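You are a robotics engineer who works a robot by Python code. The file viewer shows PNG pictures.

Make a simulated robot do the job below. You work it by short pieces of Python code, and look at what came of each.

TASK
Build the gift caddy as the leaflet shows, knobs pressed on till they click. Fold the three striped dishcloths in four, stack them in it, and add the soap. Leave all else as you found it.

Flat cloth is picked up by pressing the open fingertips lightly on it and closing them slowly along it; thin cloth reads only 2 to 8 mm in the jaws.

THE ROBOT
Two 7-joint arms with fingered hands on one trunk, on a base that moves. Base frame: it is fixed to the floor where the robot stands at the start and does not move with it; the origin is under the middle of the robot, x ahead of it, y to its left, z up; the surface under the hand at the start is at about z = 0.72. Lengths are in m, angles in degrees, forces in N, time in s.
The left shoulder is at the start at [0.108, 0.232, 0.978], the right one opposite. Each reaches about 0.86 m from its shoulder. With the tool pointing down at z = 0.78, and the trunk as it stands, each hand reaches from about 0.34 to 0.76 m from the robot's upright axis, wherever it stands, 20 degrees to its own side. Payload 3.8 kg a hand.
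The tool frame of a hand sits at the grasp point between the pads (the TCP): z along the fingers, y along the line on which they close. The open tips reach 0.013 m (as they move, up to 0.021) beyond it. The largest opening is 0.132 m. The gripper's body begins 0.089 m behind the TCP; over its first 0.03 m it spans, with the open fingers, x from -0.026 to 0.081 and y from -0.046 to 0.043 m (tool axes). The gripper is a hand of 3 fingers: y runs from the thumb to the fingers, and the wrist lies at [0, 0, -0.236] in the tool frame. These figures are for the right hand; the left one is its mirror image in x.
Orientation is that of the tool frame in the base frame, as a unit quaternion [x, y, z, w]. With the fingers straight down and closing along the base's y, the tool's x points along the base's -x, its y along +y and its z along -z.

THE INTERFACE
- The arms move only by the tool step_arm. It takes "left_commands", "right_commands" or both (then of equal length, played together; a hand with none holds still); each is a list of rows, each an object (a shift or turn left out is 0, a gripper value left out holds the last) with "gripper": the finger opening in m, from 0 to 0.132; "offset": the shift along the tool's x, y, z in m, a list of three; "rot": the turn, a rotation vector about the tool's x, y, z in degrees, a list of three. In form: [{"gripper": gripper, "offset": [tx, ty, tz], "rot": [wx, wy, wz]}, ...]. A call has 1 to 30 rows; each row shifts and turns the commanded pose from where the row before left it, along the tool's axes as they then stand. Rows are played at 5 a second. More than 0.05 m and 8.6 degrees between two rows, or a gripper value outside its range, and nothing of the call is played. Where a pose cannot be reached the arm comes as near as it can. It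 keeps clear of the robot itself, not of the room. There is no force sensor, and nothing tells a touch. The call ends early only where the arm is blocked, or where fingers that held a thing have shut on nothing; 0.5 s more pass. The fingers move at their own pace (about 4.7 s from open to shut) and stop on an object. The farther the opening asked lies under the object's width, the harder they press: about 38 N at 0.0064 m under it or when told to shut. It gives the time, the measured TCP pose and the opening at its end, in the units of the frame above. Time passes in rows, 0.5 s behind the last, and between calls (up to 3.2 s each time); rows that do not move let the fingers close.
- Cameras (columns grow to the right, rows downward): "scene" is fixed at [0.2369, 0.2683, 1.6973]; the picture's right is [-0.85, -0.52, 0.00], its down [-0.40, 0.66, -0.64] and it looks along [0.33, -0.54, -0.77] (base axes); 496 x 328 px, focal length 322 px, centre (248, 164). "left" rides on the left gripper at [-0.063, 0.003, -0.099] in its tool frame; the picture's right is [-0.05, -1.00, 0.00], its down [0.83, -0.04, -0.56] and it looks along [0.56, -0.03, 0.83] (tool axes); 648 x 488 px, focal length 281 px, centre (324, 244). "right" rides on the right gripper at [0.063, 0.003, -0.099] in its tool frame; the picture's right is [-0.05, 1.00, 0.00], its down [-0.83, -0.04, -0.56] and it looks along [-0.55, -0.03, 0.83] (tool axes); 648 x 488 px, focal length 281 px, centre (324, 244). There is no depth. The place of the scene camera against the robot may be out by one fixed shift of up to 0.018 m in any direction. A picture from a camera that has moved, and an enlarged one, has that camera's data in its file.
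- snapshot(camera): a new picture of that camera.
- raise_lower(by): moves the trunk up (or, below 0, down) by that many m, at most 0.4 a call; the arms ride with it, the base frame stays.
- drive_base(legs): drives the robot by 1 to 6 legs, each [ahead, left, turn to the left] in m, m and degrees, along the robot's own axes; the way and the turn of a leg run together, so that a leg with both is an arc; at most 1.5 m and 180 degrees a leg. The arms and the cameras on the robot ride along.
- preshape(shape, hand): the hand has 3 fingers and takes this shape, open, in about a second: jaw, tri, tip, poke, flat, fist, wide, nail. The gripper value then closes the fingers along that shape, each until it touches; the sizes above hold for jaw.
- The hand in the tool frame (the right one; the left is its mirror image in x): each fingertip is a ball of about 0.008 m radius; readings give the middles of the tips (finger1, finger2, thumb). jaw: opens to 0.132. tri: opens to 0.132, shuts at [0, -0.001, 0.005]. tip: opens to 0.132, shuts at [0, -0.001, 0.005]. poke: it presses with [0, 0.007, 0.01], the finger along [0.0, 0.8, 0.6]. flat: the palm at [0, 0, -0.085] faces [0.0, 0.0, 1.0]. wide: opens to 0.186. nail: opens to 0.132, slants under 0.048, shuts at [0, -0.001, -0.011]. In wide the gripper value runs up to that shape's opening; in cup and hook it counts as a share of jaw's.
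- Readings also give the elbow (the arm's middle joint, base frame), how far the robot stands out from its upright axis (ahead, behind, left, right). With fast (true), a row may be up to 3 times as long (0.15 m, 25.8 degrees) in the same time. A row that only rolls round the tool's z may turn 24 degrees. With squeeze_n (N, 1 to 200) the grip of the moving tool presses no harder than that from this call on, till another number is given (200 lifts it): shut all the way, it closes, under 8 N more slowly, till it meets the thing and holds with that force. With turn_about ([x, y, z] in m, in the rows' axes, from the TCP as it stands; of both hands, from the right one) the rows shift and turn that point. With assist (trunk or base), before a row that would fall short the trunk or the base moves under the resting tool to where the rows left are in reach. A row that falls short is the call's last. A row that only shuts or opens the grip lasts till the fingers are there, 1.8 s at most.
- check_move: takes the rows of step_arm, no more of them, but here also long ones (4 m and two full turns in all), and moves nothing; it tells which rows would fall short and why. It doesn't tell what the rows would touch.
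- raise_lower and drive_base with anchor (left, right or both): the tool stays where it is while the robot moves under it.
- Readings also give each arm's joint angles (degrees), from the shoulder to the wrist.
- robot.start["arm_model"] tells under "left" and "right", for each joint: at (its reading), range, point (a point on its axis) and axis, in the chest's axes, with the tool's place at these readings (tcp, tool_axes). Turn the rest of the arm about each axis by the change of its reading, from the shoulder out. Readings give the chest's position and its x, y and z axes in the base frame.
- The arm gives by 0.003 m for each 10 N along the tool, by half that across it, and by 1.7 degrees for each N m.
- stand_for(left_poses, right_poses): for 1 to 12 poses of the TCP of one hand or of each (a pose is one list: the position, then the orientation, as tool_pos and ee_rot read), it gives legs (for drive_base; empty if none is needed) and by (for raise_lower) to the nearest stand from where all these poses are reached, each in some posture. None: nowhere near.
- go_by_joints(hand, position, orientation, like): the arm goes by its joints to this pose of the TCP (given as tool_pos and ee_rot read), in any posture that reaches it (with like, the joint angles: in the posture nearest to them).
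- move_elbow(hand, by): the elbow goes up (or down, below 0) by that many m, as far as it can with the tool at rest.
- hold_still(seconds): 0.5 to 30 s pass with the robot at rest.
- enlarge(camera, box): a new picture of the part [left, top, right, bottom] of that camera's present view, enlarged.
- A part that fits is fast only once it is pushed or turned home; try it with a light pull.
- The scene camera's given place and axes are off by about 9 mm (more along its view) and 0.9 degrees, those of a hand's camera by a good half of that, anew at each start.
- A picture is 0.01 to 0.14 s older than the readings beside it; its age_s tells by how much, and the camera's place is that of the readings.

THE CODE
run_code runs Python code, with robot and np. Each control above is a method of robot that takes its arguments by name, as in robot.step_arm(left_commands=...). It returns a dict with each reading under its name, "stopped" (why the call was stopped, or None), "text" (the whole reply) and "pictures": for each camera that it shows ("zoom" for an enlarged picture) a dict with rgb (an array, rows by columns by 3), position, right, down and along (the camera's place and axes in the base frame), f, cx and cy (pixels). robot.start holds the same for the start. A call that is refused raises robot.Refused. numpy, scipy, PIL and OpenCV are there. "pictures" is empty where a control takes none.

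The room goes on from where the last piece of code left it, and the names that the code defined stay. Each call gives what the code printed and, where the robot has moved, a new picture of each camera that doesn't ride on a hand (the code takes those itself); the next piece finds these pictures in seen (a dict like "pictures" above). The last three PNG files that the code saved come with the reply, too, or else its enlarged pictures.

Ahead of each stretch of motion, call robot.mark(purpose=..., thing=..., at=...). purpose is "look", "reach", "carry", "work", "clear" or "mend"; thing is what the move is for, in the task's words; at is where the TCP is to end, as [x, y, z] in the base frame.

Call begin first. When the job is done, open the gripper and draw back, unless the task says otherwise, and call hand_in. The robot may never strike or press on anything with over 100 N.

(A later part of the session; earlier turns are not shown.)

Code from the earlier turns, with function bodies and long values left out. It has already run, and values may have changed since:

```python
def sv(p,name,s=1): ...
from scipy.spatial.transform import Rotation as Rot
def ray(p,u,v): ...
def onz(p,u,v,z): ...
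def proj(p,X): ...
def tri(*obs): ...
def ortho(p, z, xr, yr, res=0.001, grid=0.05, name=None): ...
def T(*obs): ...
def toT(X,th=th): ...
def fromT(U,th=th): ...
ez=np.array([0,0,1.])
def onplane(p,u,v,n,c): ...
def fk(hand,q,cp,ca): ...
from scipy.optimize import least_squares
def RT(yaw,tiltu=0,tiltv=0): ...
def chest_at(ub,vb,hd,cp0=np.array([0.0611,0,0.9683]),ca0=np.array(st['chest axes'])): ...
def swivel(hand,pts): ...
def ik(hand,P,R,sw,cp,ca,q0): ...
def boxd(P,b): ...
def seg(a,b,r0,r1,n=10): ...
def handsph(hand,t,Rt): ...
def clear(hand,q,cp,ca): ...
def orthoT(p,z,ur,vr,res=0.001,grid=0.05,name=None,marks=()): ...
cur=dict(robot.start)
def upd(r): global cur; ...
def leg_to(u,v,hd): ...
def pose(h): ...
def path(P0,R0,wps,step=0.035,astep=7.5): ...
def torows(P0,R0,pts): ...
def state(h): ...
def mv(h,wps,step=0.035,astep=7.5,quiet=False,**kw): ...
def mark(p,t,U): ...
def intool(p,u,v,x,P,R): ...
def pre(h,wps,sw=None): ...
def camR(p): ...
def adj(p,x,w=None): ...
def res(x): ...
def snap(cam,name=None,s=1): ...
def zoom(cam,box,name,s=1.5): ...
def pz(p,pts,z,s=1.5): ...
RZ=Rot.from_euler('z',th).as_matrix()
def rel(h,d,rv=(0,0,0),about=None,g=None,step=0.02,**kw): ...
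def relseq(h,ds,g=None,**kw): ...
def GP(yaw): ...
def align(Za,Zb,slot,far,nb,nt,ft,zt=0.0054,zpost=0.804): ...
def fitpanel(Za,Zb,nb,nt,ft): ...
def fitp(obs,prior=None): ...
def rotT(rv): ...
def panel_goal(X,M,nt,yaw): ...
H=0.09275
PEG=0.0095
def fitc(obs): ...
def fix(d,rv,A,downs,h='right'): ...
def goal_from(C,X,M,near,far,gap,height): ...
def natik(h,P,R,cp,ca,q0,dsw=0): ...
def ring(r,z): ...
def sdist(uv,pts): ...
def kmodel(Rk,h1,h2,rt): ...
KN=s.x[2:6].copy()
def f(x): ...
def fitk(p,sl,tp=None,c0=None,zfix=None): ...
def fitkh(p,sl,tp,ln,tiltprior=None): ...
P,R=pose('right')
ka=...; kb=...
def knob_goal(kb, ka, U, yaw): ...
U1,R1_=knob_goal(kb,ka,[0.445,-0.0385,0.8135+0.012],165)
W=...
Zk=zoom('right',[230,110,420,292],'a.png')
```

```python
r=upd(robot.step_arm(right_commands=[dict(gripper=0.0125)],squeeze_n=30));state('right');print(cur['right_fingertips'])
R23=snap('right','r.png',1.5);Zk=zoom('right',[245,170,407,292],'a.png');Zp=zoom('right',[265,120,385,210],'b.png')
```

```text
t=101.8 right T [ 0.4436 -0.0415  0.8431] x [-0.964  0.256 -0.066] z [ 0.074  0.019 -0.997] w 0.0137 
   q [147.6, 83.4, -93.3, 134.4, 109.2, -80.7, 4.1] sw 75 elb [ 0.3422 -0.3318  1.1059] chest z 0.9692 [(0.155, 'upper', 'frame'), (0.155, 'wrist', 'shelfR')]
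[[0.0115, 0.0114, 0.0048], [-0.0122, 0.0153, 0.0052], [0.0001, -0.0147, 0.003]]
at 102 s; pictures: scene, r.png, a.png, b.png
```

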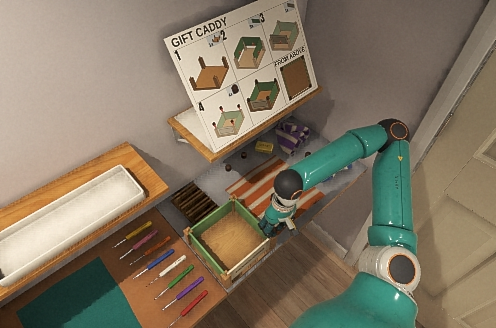

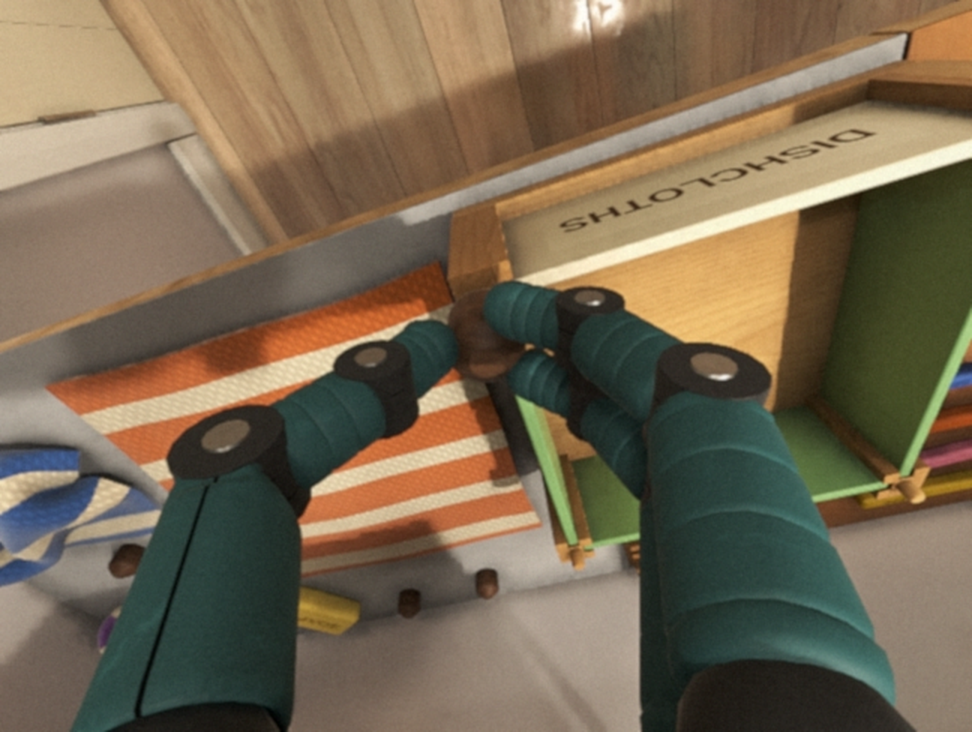

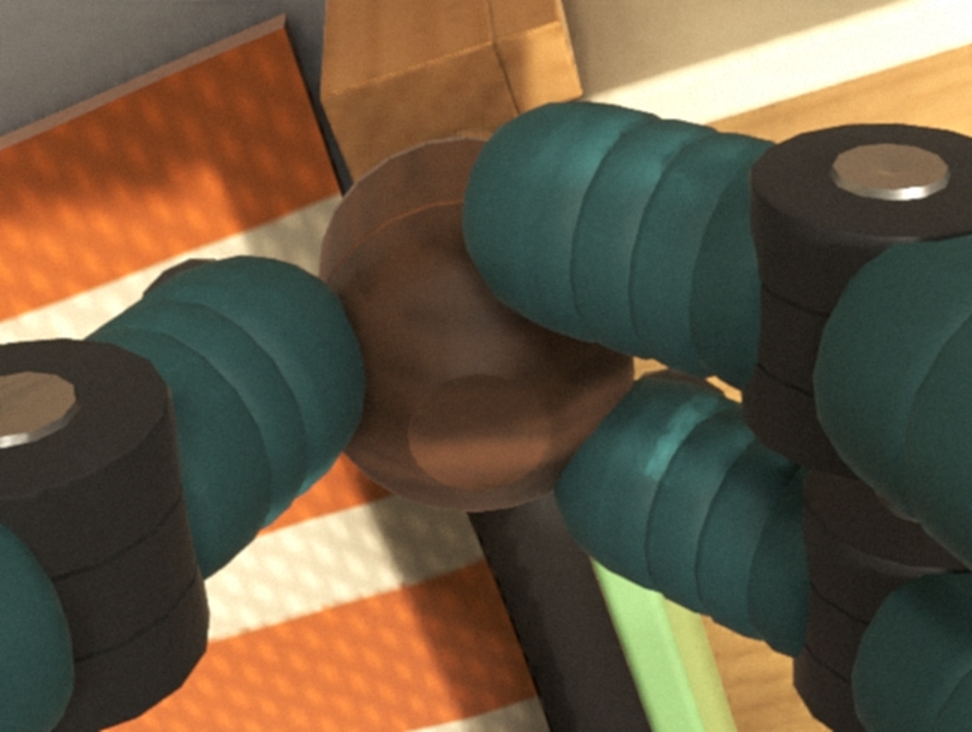

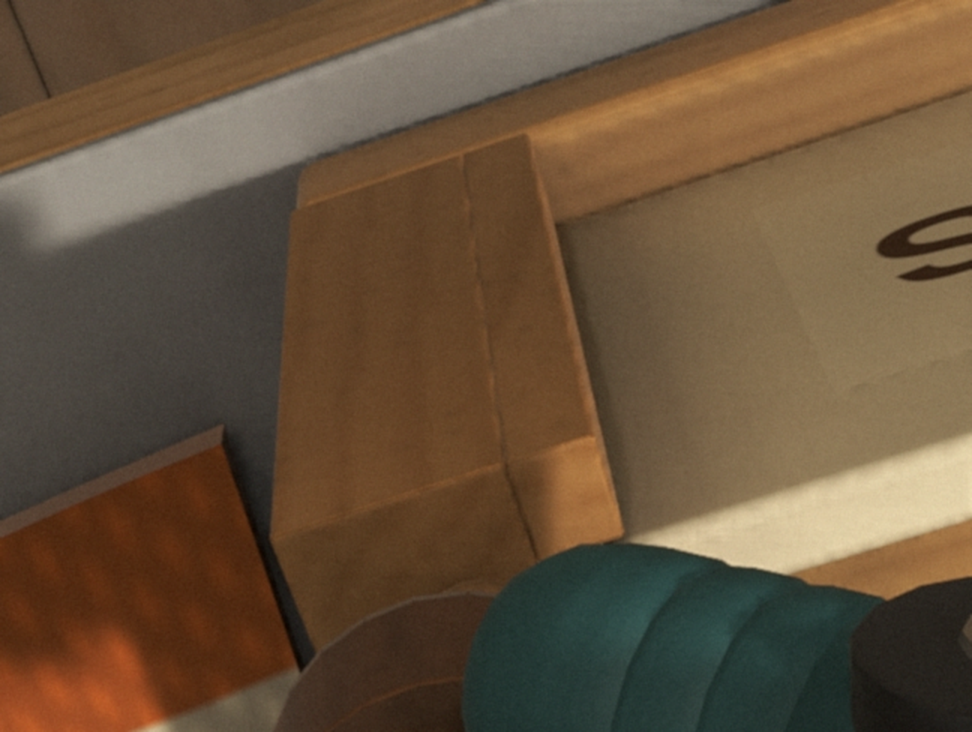

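```python
C=fitc([(Zp,(272,540),[-H-.011,-H-.011,0]),(Zp,(503,463),[-H-.011,-H+.0051,0]),(Zp,(593,434),[-H-.011,-H+.011,0]),(Zp,(624,536),[-H-.0037,-H+.011,0]),(Zp,(292,211),[-H-.011,-H-.011,-0.0665],2),(Zp,(526,134),[-H-.011,-H+.011,-0.0665],2),(R23,(578,562),[H,-H,PEG],1),(R23,(918,497),[H,H,PEG],1)])
peg=C([-H,-H,0]);print('post top centre',peg)
P,R=pose('right')
kb,ka=fitkh(Zk,[(465,138),(415,146),(365,176),(333,218),(320,270),(350,458),(400,496),(470,512),(540,499),(634,370)],[(409,434),(430,393),(480,375),(530,390),(551,430),(440,479),(520,479),(480,489)],[(365,237),(410,212),(460,202)],R.T@ez)
```

```text
caddy [0.5398 0.0549 0.8035] [ 0.02  0.05 -0.02] res [-0.6 -1.9  2.   0.8 -0.5  2.  -1.3 -0.8 -0.3  0.5  0.7 -1.1  1.8  2.1
 -0.4 -1.1  0.1  0.2]
post top centre [ 0.4471 -0.0379  0.8035]
bottom in tool [0.0005 0.002  0.0178] axis [-0.018  0.036 -0.999] rms 1.3 world [ 0.4449 -0.0391  0.8254] [-0.047  0.012  0.999]
at 102 s; pictures: none, as the robot has not moved
```

```python
def knob_fix(kb,ka,U):
    P,R=pose('right');a=R@ka;c=np.cross(a,ez);Q=Rot.from_rotvec(c/max(1e-9,np.linalg.norm(c))*np.arccos(np.clip(a@ez,-1,1))).as_matrix()
    R1=Q@R;return fromT(U)-R1@kb,R1
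P1,R1_=knob_fix(kb,ka,peg)
P,R=pose('right');Pseat=P1.copy();print('seat',toT(Pseat))
r=upd(robot.step_arm(right_commands=torows(P,R,[(P1+[0,0,z],R1_,None) for z in(0.017,0.013,0.0105,0.008,0.006)])));state('right');print(cur['right_fingertips'])
Zk=zoom('right',[245,170,407,292],'a.png');Zs=zoom('scene',[235,205,318,260],'c.png',1.5)
```

```text
seat [ 0.4466 -0.0405  0.8212]
t=103.3 right T [ 0.4471 -0.0402  0.8295] x [-0.966  0.256 -0.025] z [ 0.034  0.028 -0.999] w 0.0129 
   q [145.1, 82.6, -93.9, 132.7, 109.1, -79.5, 2.5] sw 75 elb [ 0.3478 -0.33    1.099 ] chest z 0.9693 [(0.145, 'wrist', 'shelfR'), (0.152, 'fore', 'shelfR')]
[[0.0124, 0.0121, 0.0055], [-0.0122, 0.0134, 0.0042], [0.0003, -0.0137, 0.0039]]
at 103 s; pictures: scene, a.png, c.png
```

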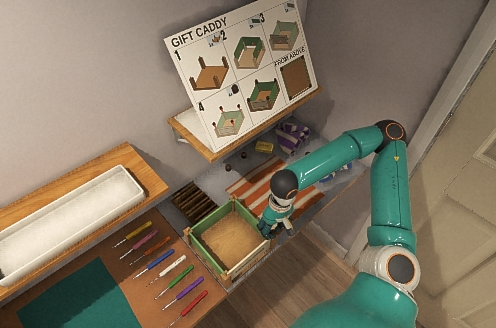

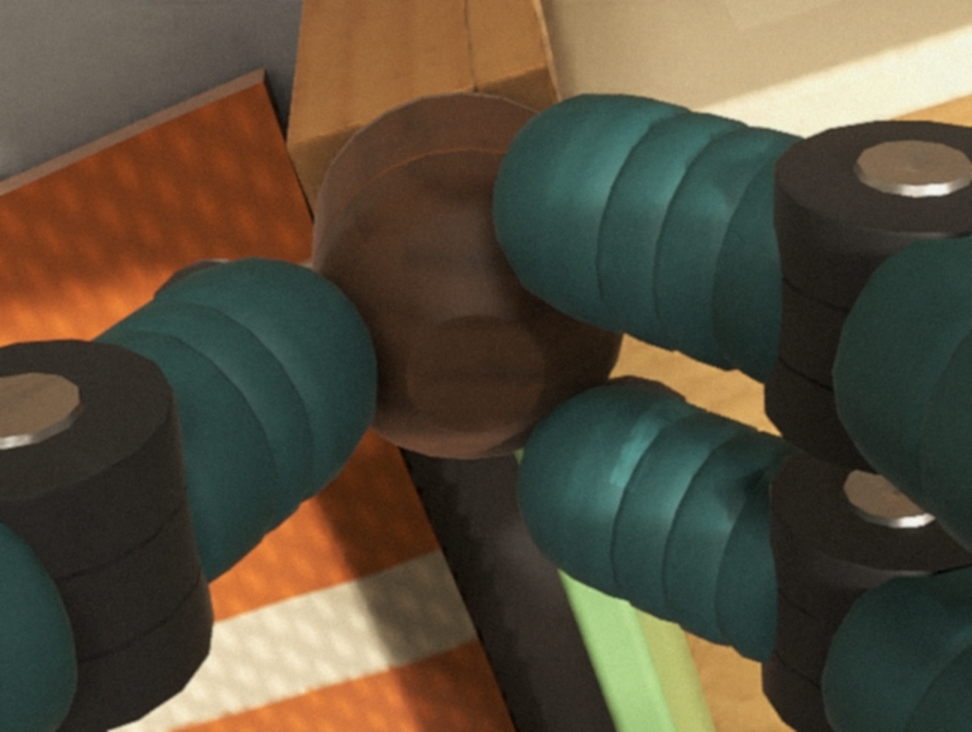

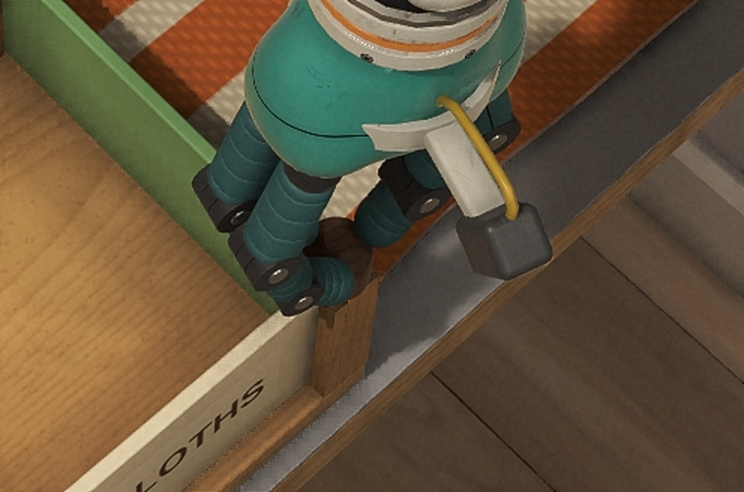

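```python
P,R=pose('right')
kb,ka=fitkh(Zk,[(465,93),(410,103),(360,130),(326,175),(313,240),(385,438),(420,453),(470,459),(515,451),(620,340),(520,104)],[(406,380),(430,335),(478,317),(525,333),(546,375),(435,418),(515,418),(478,428)],[(362,185),(410,160),(465,149)],R.T@ez)
R24=snap('right','r.png',1.5);Zp=zoom('right',[265,120,385,210],'b.png')
```

```text
bottom in tool [0.0021 0.0013 0.022 ] axis [-0.007  0.056 -0.998] rms 1.7 world [ 0.4461 -0.0377  0.8075] [-0.013  0.024  1.   ]
at 103 s; pictures: r.png, b.png
```

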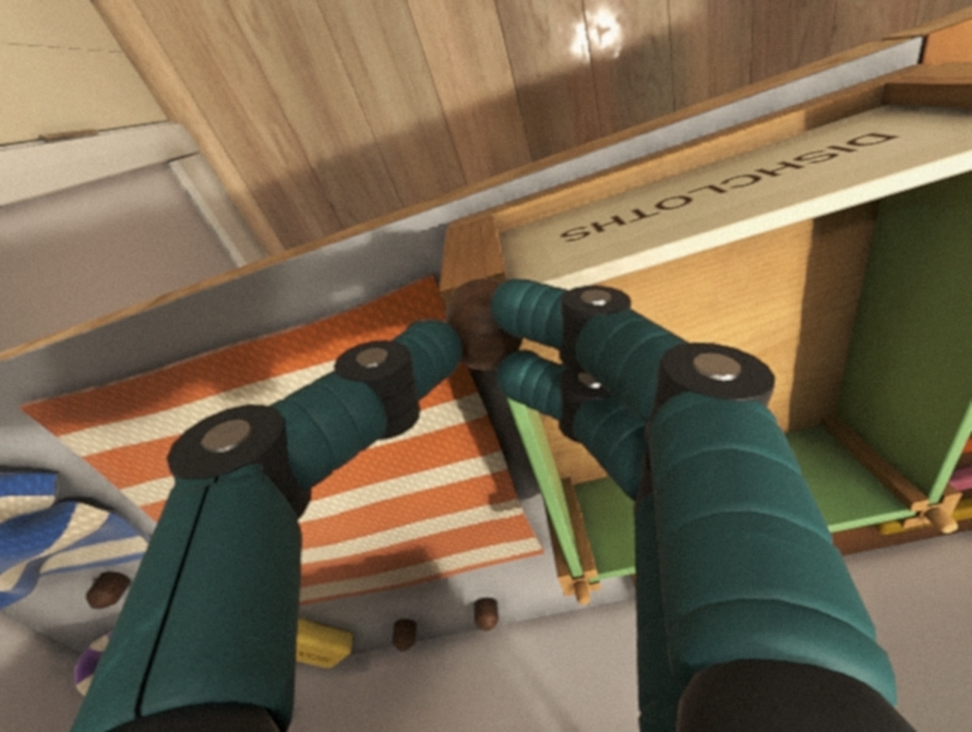

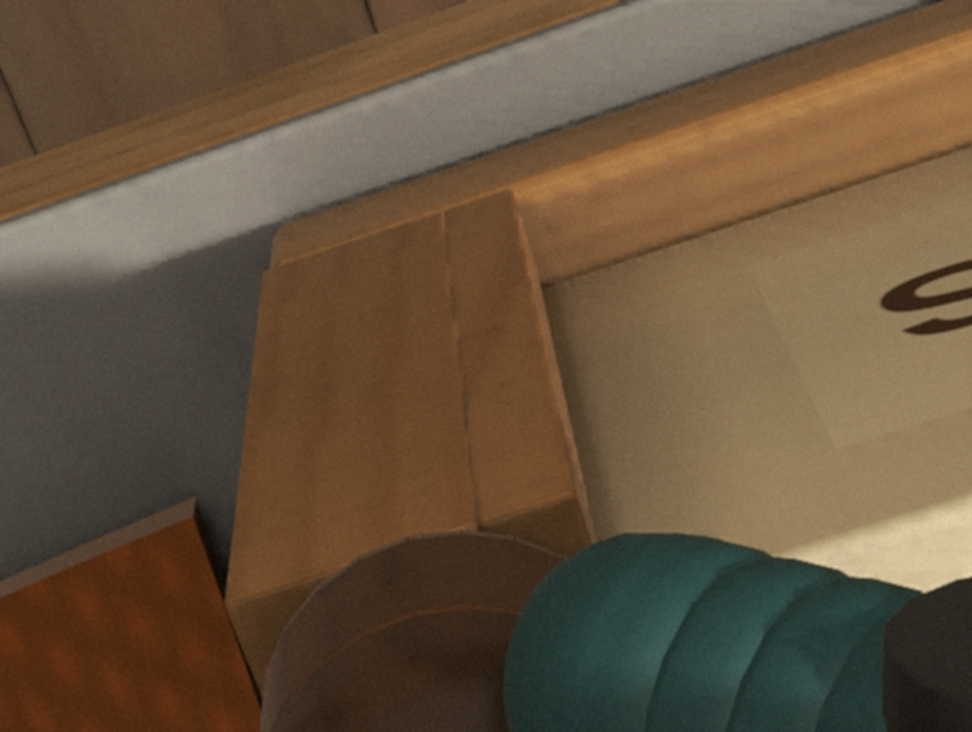

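```python
mark('work','knob',[0.447,-0.040,0.82])
relseq('right',[[0.0005,0,-0.003],[0,0,-0.003],[0,0,-0.003],[0,0,0]]);print(cur['right_fingertips'])
Zk=zoom('right',[245,150,407,272],'a.png');Zs=zoom('scene',[235,205,318,260],'c.png',1.5)
```

```text
t=104.6 right T [ 0.4482 -0.0401  0.8224] x [-0.966  0.256 -0.029] z [ 0.038  0.03  -0.999] w 0.0148 
   q [144.1, 82.4, -94.2, 133.0, 107.8, -78.7, 2.8] sw 74 elb [ 0.3501 -0.3295  1.0959] chest z 0.9693 [(0.145, 'wrist', 'shelfR'), (0.151, 'fore', 'shelfR')]
[[0.0117, 0.014, 0.0044], [-0.0124, 0.0137, 0.0033], [-0.0006, -0.0152, 0.0037]]
at 105 s; pictures: scene, a.png, c.png
```

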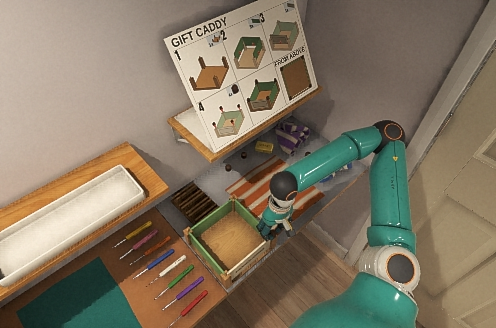

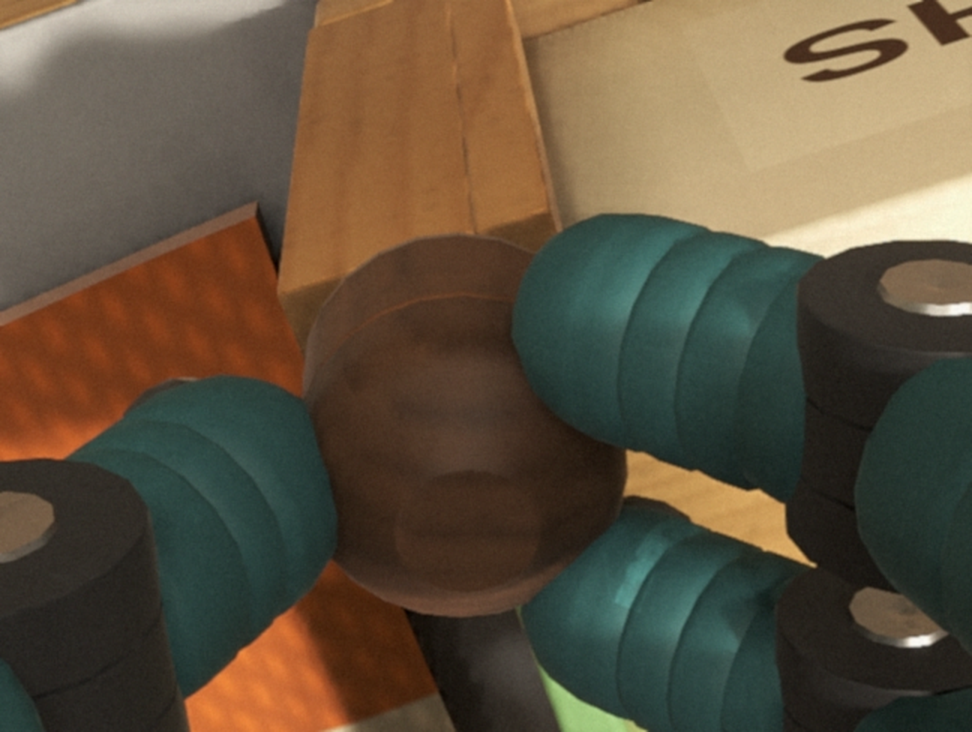

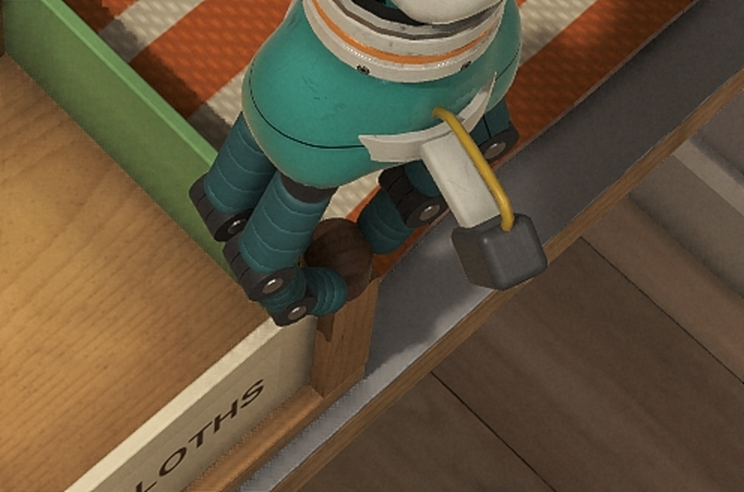

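```python
P,R=pose('right')
kb,ka=fitkh(Zk,[(460,235),(405,245),(350,275),(316,322),(303,385),(345,572),(400,605),(465,617),(520,607),(627,475),(525,250)],[(395,532),(420,487),(468,470),(518,487),(540,528),(425,575),(510,575),(468,587)],[(352,333),(400,305),(460,295)],R.T@ez)
R24=snap('right','r.png',1.5);Zp=zoom('right',[265,120,385,210],'b.png');Zs=zoom('scene',[250,220,292,255],'c.png',2)
```

```text
bottom in tool [0.003 0.001 0.016] axis [ 0.005  0.044 -0.999] rms 1.3 world [ 0.4461 -0.0379  0.8064] [-0.031  0.013  0.999]
at 105 s; pictures: r.png, b.png, c.png
```

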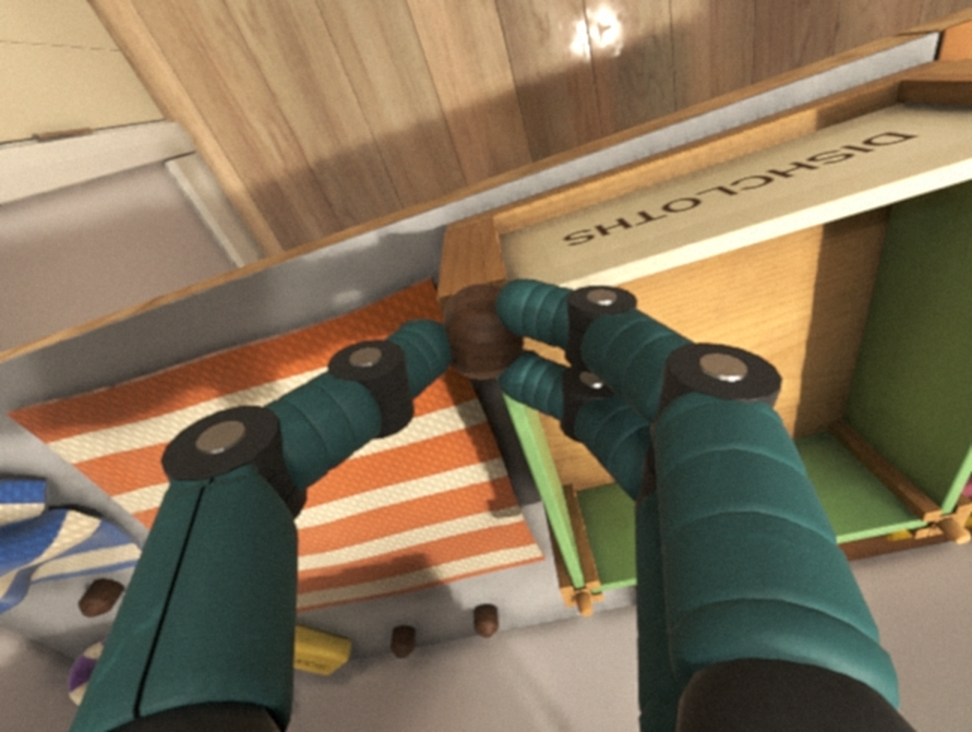

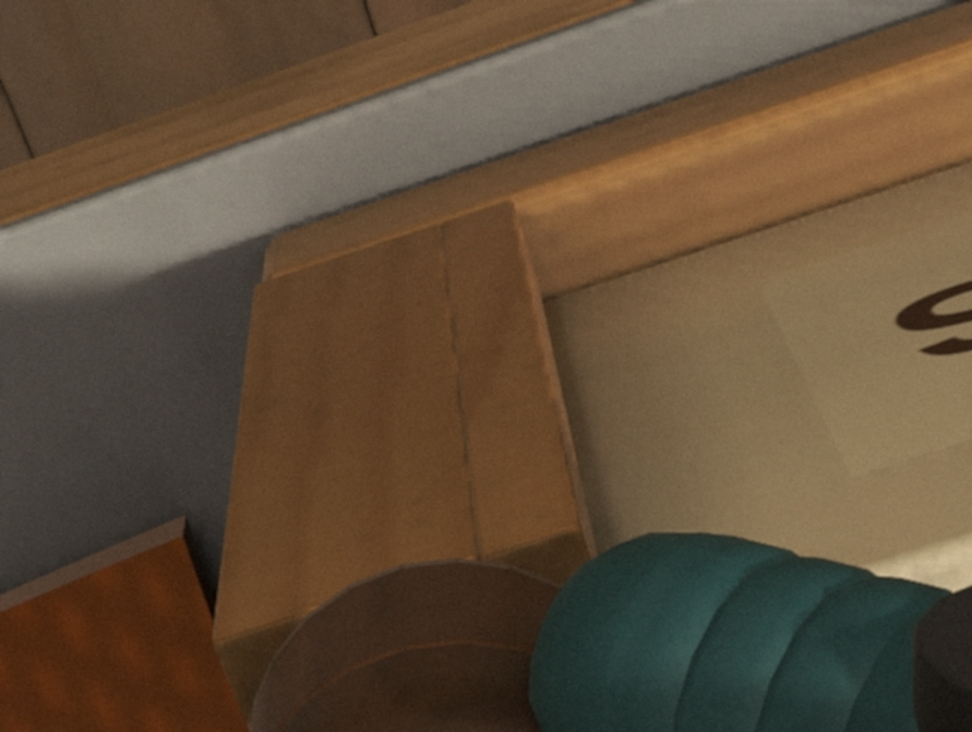

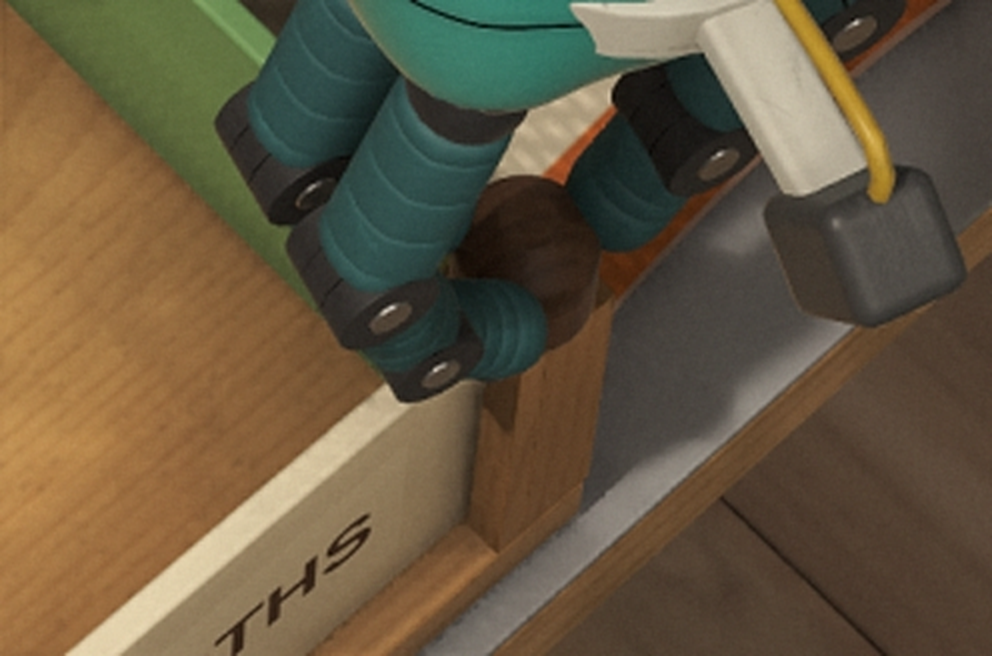

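```python
def gapfit(Zp,post,Zk,sl,tp,ln,c0,yaw0=0):
    """post: list of (uv, local coords rel. to post top centre)"""
    def f(x):
        Q=Rot.from_euler('z',x[3]).as_matrix();o=[(proj(Zp,fromT(x[:3]+Q@np.array(m)))*1.5-uv) for uv,m in post]
        c=fromT(x[:3]+[0,0,x[4]]);pr=lambda m:proj(Zk,c+m)*1.5
        o+=[sdist(pr(kmodel(*KN)),sl)]
        if tp:o+=[sdist(pr(ring(KN[3],KN[2])),tp)]
        if ln:o+=[sdist(pr(ring(KN[0],0.0106)),ln)]
        return np.concatenate(o)
    s=least_squares(f,np.r_[c0,yaw0,0.002],x_scale=0.01);print('post',s.x[:3].round(4),'yaw %.1f gap %.4f rms %.1f'%(np.degrees(s.x[3]),s.x[4],np.sqrt(np.mean(s.fun**2))));return s.x
gapfit(Zp,[((215,643),[-.011,-.011,0]),((479,557),[-.011,.0051,0]),((580,527),[-.011,.011,0]),((256,285),[-.011,-.011,-.0665]),((513,201),[-.011,.011,-.0665])],Zk,[(460,235),(405,245),(350,275),(316,322),(303,385),(345,572),(400,605),(465,617),(520,607),(627,475),(525,250)],[(395,532),(420,487),(468,470),(518,487),(540,528),(425,575),(510,575),(468,587)],[(352,333),(400,305),(460,295)],[0.447,-0.038,0.8035])
```

```text
post [ 0.4465 -0.0379  0.805 ] yaw -0.4 gap 0.0000 rms 2.5
at 105 s; pictures: none, as the robot has not moved
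```

```python
relseq('right',[[0,0,0.003],[0,0,0.003],[0,0,0.003]]);print(cur['right_fingertips'])
Zk=zoom('right',[245,150,407,272],'a.png');Zp=zoom('right',[265,120,385,210],'b.png');Zs=zoom('scene',[250,220,292,255],'c.png',2)
```

```text
t=105.7 right T [ 0.4479 -0.0406  0.8254] x [-0.967  0.256 -0.022] z [ 0.03   0.026 -0.999] w 0.0129 
   q [144.3, 82.4, -93.8, 132.7, 108.6, -79.4, 2.6] sw 75 elb [ 0.3498 -0.3295  1.097 ] chest z 0.9692 [(0.144, 'wrist', 'shelfR'), (0.15, 'fore', 'shelfR')]
[[0.0117, 0.014, 0.0044], [-0.0117, 0.0135, 0.0053], [0.0, -0.0144, 0.0043]]
at 106 s; pictures: scene, a.png, b.png, c.png
```

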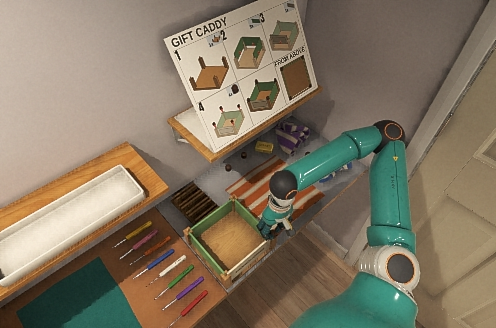

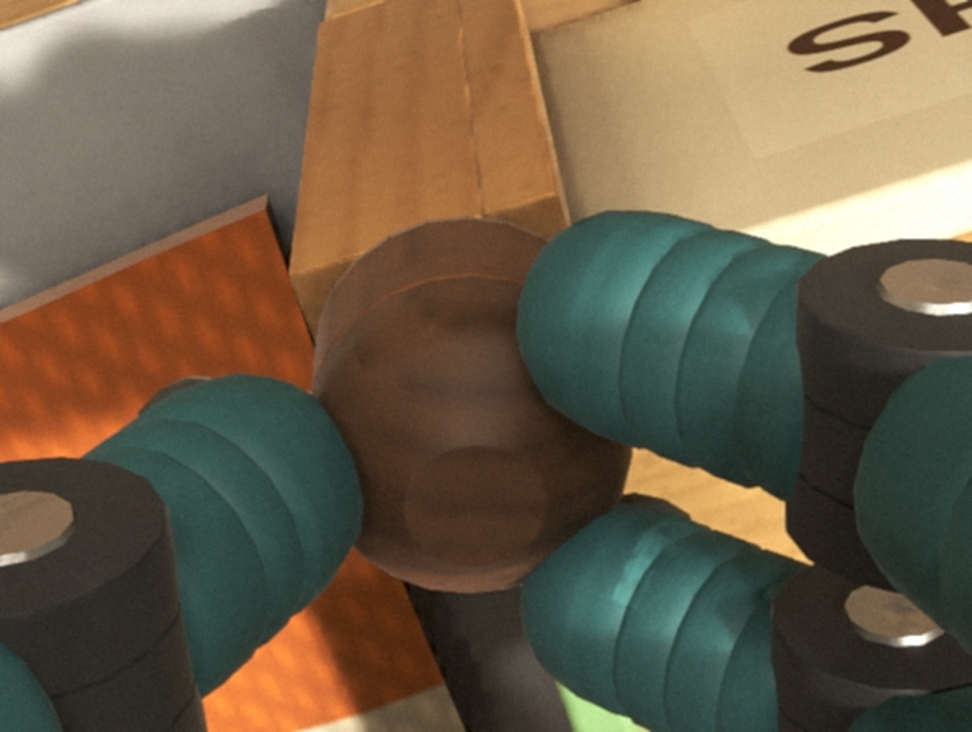

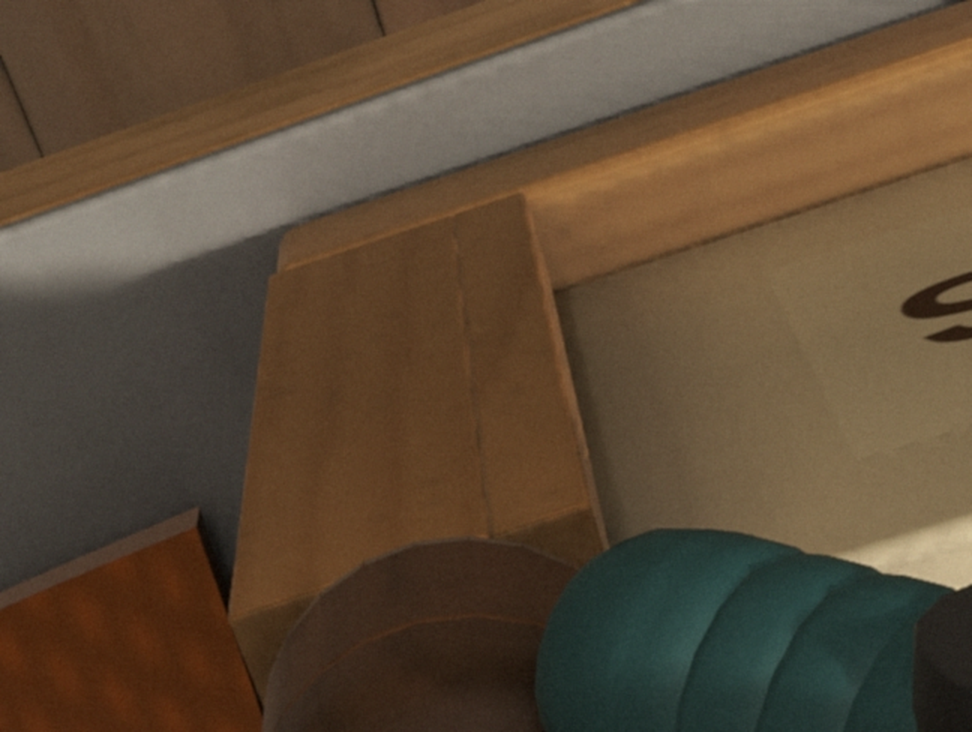

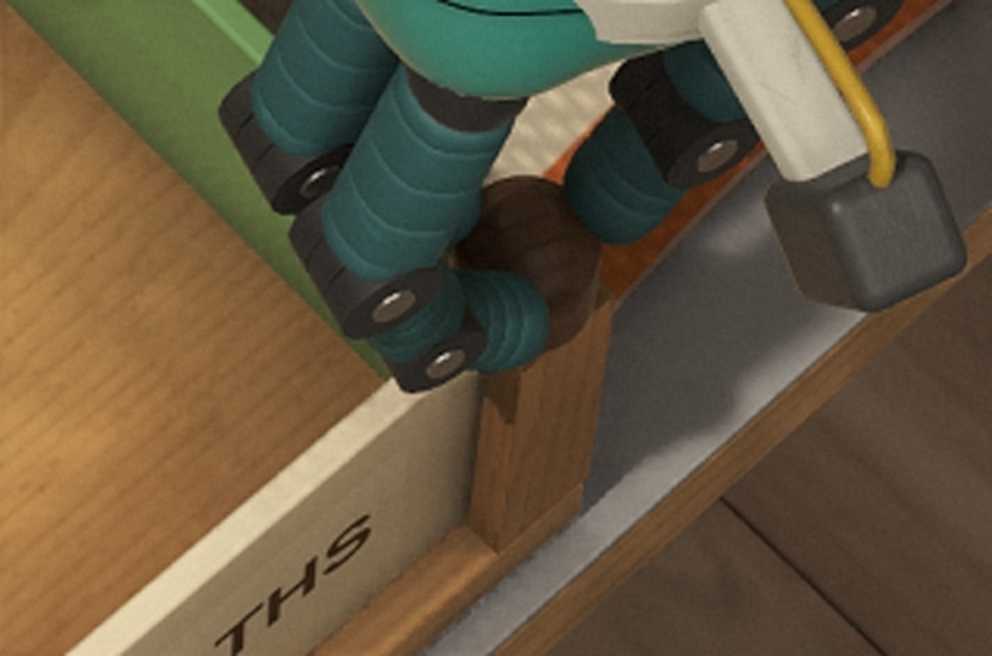

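```python
P,R=pose('right');K=fromT([0.4468,-0.0379,0]);T0=K-R@np.array([0,0.0037,0]);T0[2]=0
zc=0.8272  # commanded height now
def zrows(h,zc,pts):
    """pts: (xy target or None, commanded z, grip)"""
    P,R=pose(h);P=P.copy();P[2]=zc;out=[];xy=P[:2]
    for t,z,g in pts:
        if t is not None: xy=t[:2]
        out.append((np.r_[xy,z],R,g))
    return torows(P,R,out)
r=upd(robot.step_arm(right_commands=zrows('right',zc,[(None,0.830,0.02),(None,0.842,0.02),(T0,0.843,0.0),(T0,0.843,0.0)]),squeeze_n=60));state('right');print(cur['right_fingertips'])
r=upd(robot.step_arm(right_commands=zrows('right',0.843,[(None,z,0.0) for z in(0.837,0.833,0.830,0.827,0.824,0.824)])));state('right');print(cur['right_fingertips'])
Zk=zoom('right',[245,150,407,272],'a.png');Zp=zoom('right',[265,120,385,210],'b.png');Zs=zoom('scene',[250,220,292,255],'c.png',2)
```

```text
t=107.0 right T [ 0.4452 -0.0411  0.8429] x [-0.966  0.256 -0.023] z [ 0.032  0.028 -0.999] w 0.0 
   q [146.0, 83.0, -92.2, 132.2, 111.2, -81.5, 2.1] sw 76 elb [ 0.3451 -0.3309  1.1023] chest z 0.9692 [(0.146, 'wrist', 'shelfR'), (0.153, 'wrist', 'leaflet')]
[[0.0121, 0.0072, 0.0049], [-0.0122, 0.0065, 0.0045], [0.0005, -0.007, 0.0039]]
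t=108.7 right T [ 0.4455 -0.0423  0.828 ] x [-0.966  0.258 -0.027] z [ 0.036  0.03  -0.999] w 0.0 
   q [143.9, 83.0, -92.7, 133.3, 108.7, -79.8, 2.8] sw 75 elb [ 0.3473 -0.3322  1.095 ] chest z 0.9693 [(0.148, 'wrist', 'shelfR'), (0.155, 'fore', 'shelfR')]
[[0.0119, -0.0076, -0.0012], [-0.0114, -0.0068, -0.0009], [0.0, 0.0098, -0.0045]]
at 109 s; pictures: scene, a.png, b.png, c.png
```

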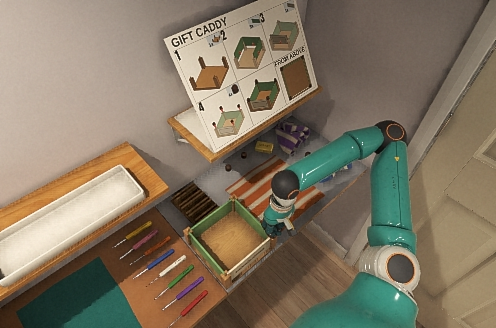

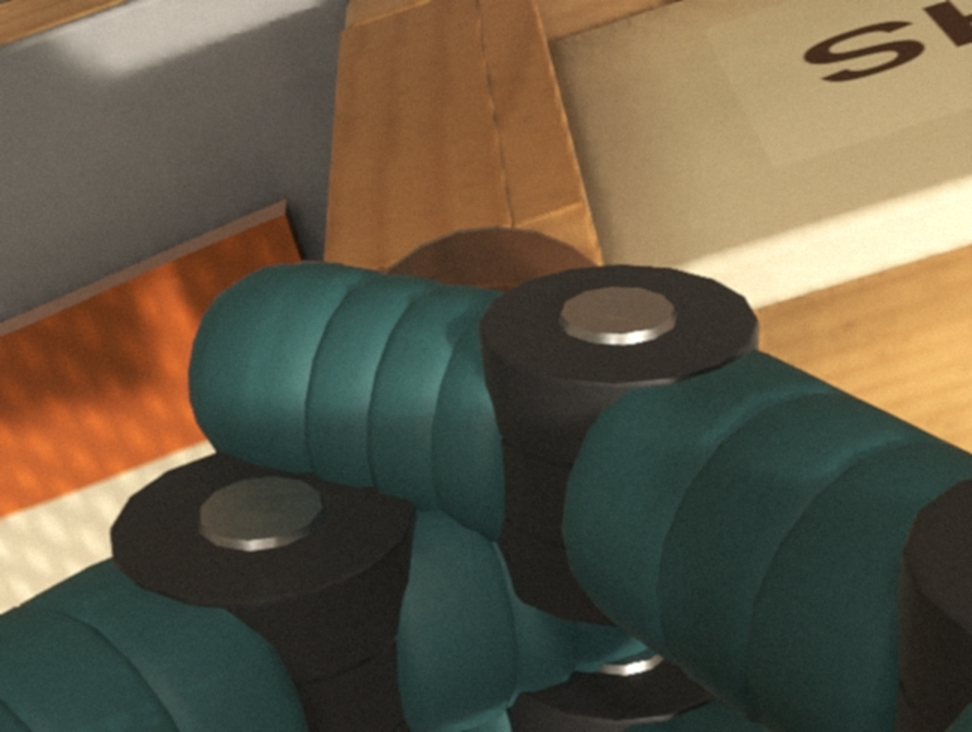

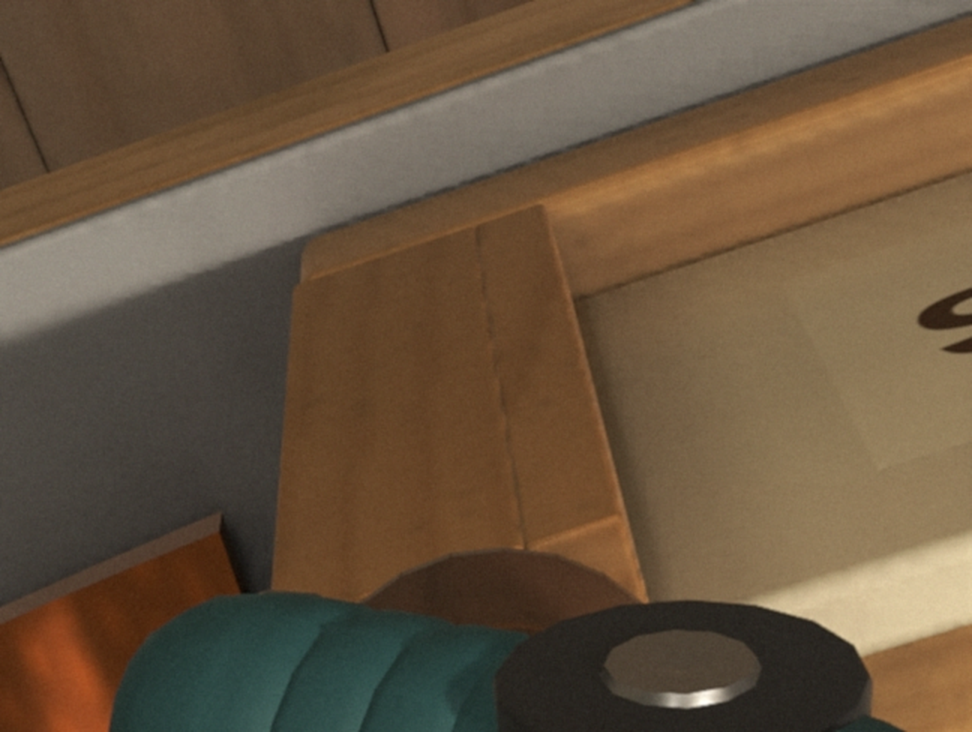

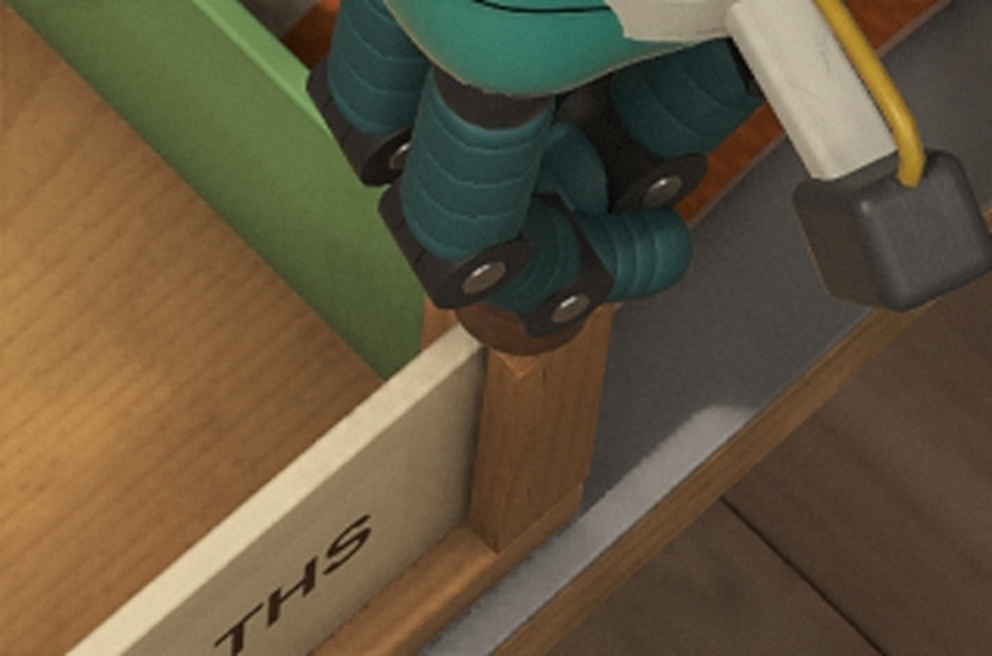

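```python
r=upd(robot.step_arm(right_commands=zrows('right',0.824,[(None,z,0.0) for z in(0.8215,0.819,0.817,0.817)])));state('right');print(cur['right_fingertips'])
Zk=zoom('right',[245,150,407,272],'a.png');Zp=zoom('right',[265,120,385,210],'b.png');Zs=zoom('scene',[250,220,292,255],'c.png',2)
```

```text
t=109.8 right T [ 0.4456 -0.0409  0.8289] x [-0.966  0.258 -0.033] z [ 0.044  0.034 -0.998] w 0.0 
   q [143.8, 83.1, -92.5, 133.4, 108.3, -79.6, 3.0] sw 75 elb [ 0.3473 -0.3322  1.095 ] chest z 0.9693 [(0.149, 'wrist', 'shelfR'), (0.155, 'upper', 'frame')]
[[0.0118, -0.0032, 0.0011], [-0.0123, -0.0058, 0.0003], [-0.0008, 0.0087, -0.0035]]
at 110 s; pictures: scene, a.png, b.png, c.png
```

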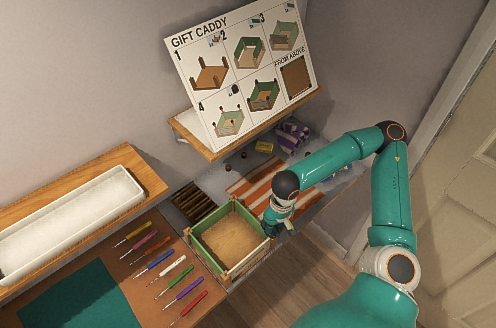

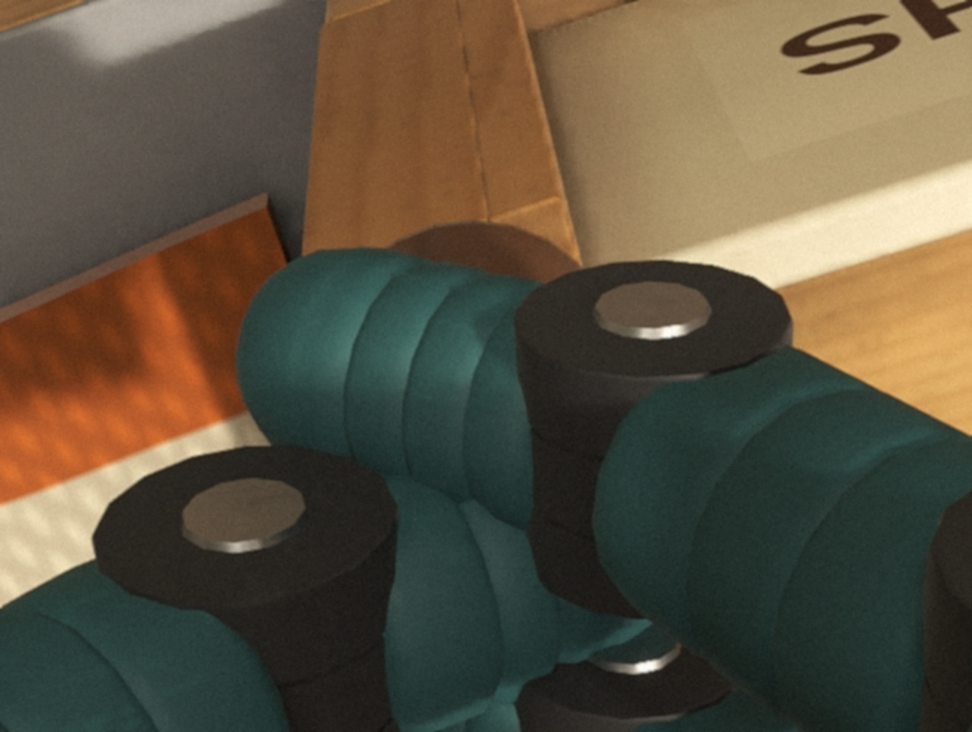

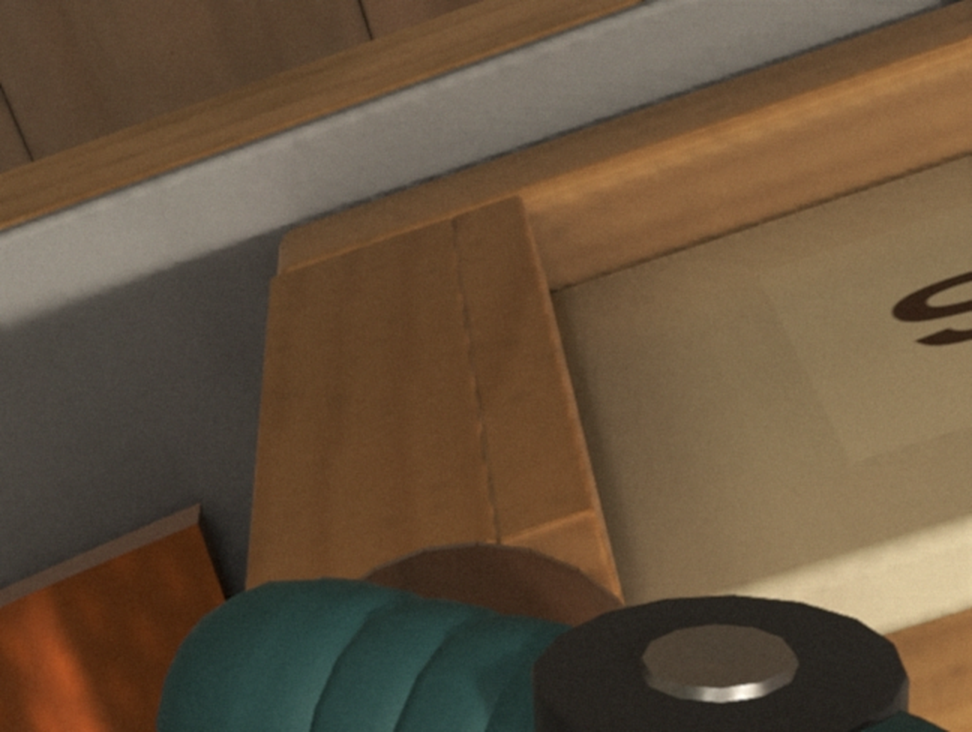

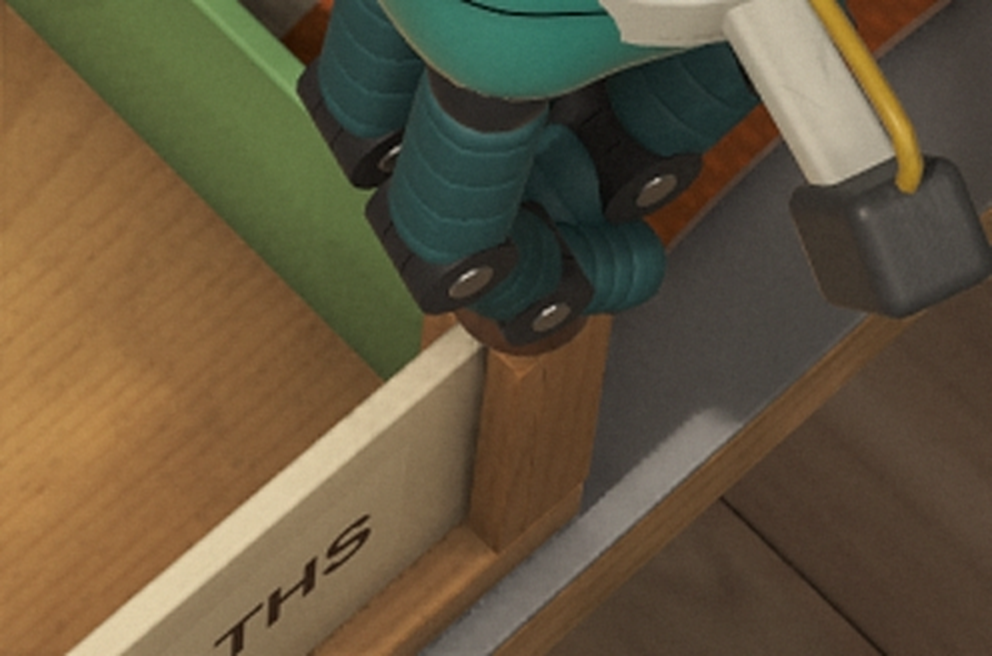

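```python
P,R=pose('right');T1=K-R@np.array([0,0.0015,0])
r=upd(robot.step_arm(right_commands=zrows('right',0.817,[(None,0.828,0.0),(None,0.838,0.0),(T1,0.839,0.03),(T1,0.839,0.03),(T1,0.828,0.03),(T1,0.8185,0.03)])));state('right');print(cur['right_fingertips'])
r=upd(robot.step_arm(right_commands=[dict(gripper=0.014)],squeeze_n=10));state('right');print(cur['right_fingertips'])
Zs0=zoom('scene',[250,220,292,255],'a.png',2)
r=relseq('right',[[0,0,0.003],[0,0,0.003]]);print(cur['right_fingertips'])
Zp=zoom('right',[265,120,385,210],'b.png');Zs=zoom('scene',[250,220,292,255],'c.png',2)
```

```text
t=111.5 right T [ 0.447  -0.0386  0.826 ] x [-0.966  0.256 -0.032] z [ 0.042  0.031 -0.999] w 0.009 
   q [145.2, 82.5, -94.2, 133.2, 108.4, -78.9, 3.0] sw 74 elb [ 0.3488 -0.3297  1.0969] chest z 0.9678 [(0.147, 'wrist', 'shelfR'), (0.154, 'fore', 'shelfR')]
[[0.0117, -0.0034, -0.0035], [-0.0124, -0.0025, -0.0054], [0.0, 0.0024, -0.008]]
t=113.5 right T [ 0.4474 -0.0383  0.8267] x [-0.966  0.258 -0.032] z [ 0.042  0.03  -0.999] w 0.0042 
   q [145.3, 82.4, -94.1, 133.1, 108.5, -79.0, 3.1] sw 74 elb [ 0.3488 -0.3297  1.0969] chest z 0.9677 [(0.147, 'wrist', 'shelfR'), (0.154, 'fore', 'shelfR')]
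[[0.0122, -0.0027, -0.0028], [-0.0121, -0.0033, -0.0038], [-0.0002, -0.0008, -0.0069]]
t=114.9 right T [ 0.4456 -0.044   0.8301] x [-0.965  0.259 -0.031] z [ 0.038  0.022 -0.999] w 0.058 
   q [145.5, 82.9, -93.9, 132.9, 109.2, -80.1, 2.6] sw 75 elb [ 0.3463 -0.3315  1.098 ] chest z 0.968 [(0.147, 'wrist', 'shelfR'), (0.154, 'fore', 'shelfR')]
[[0.0119, 0.0046, 0.0], [-0.0109, 0.0034, -0.0013], [-0.0003, -0.0189, 0.0013]]
at 116 s; pictures: scene, a.png, b.png, c.png
```

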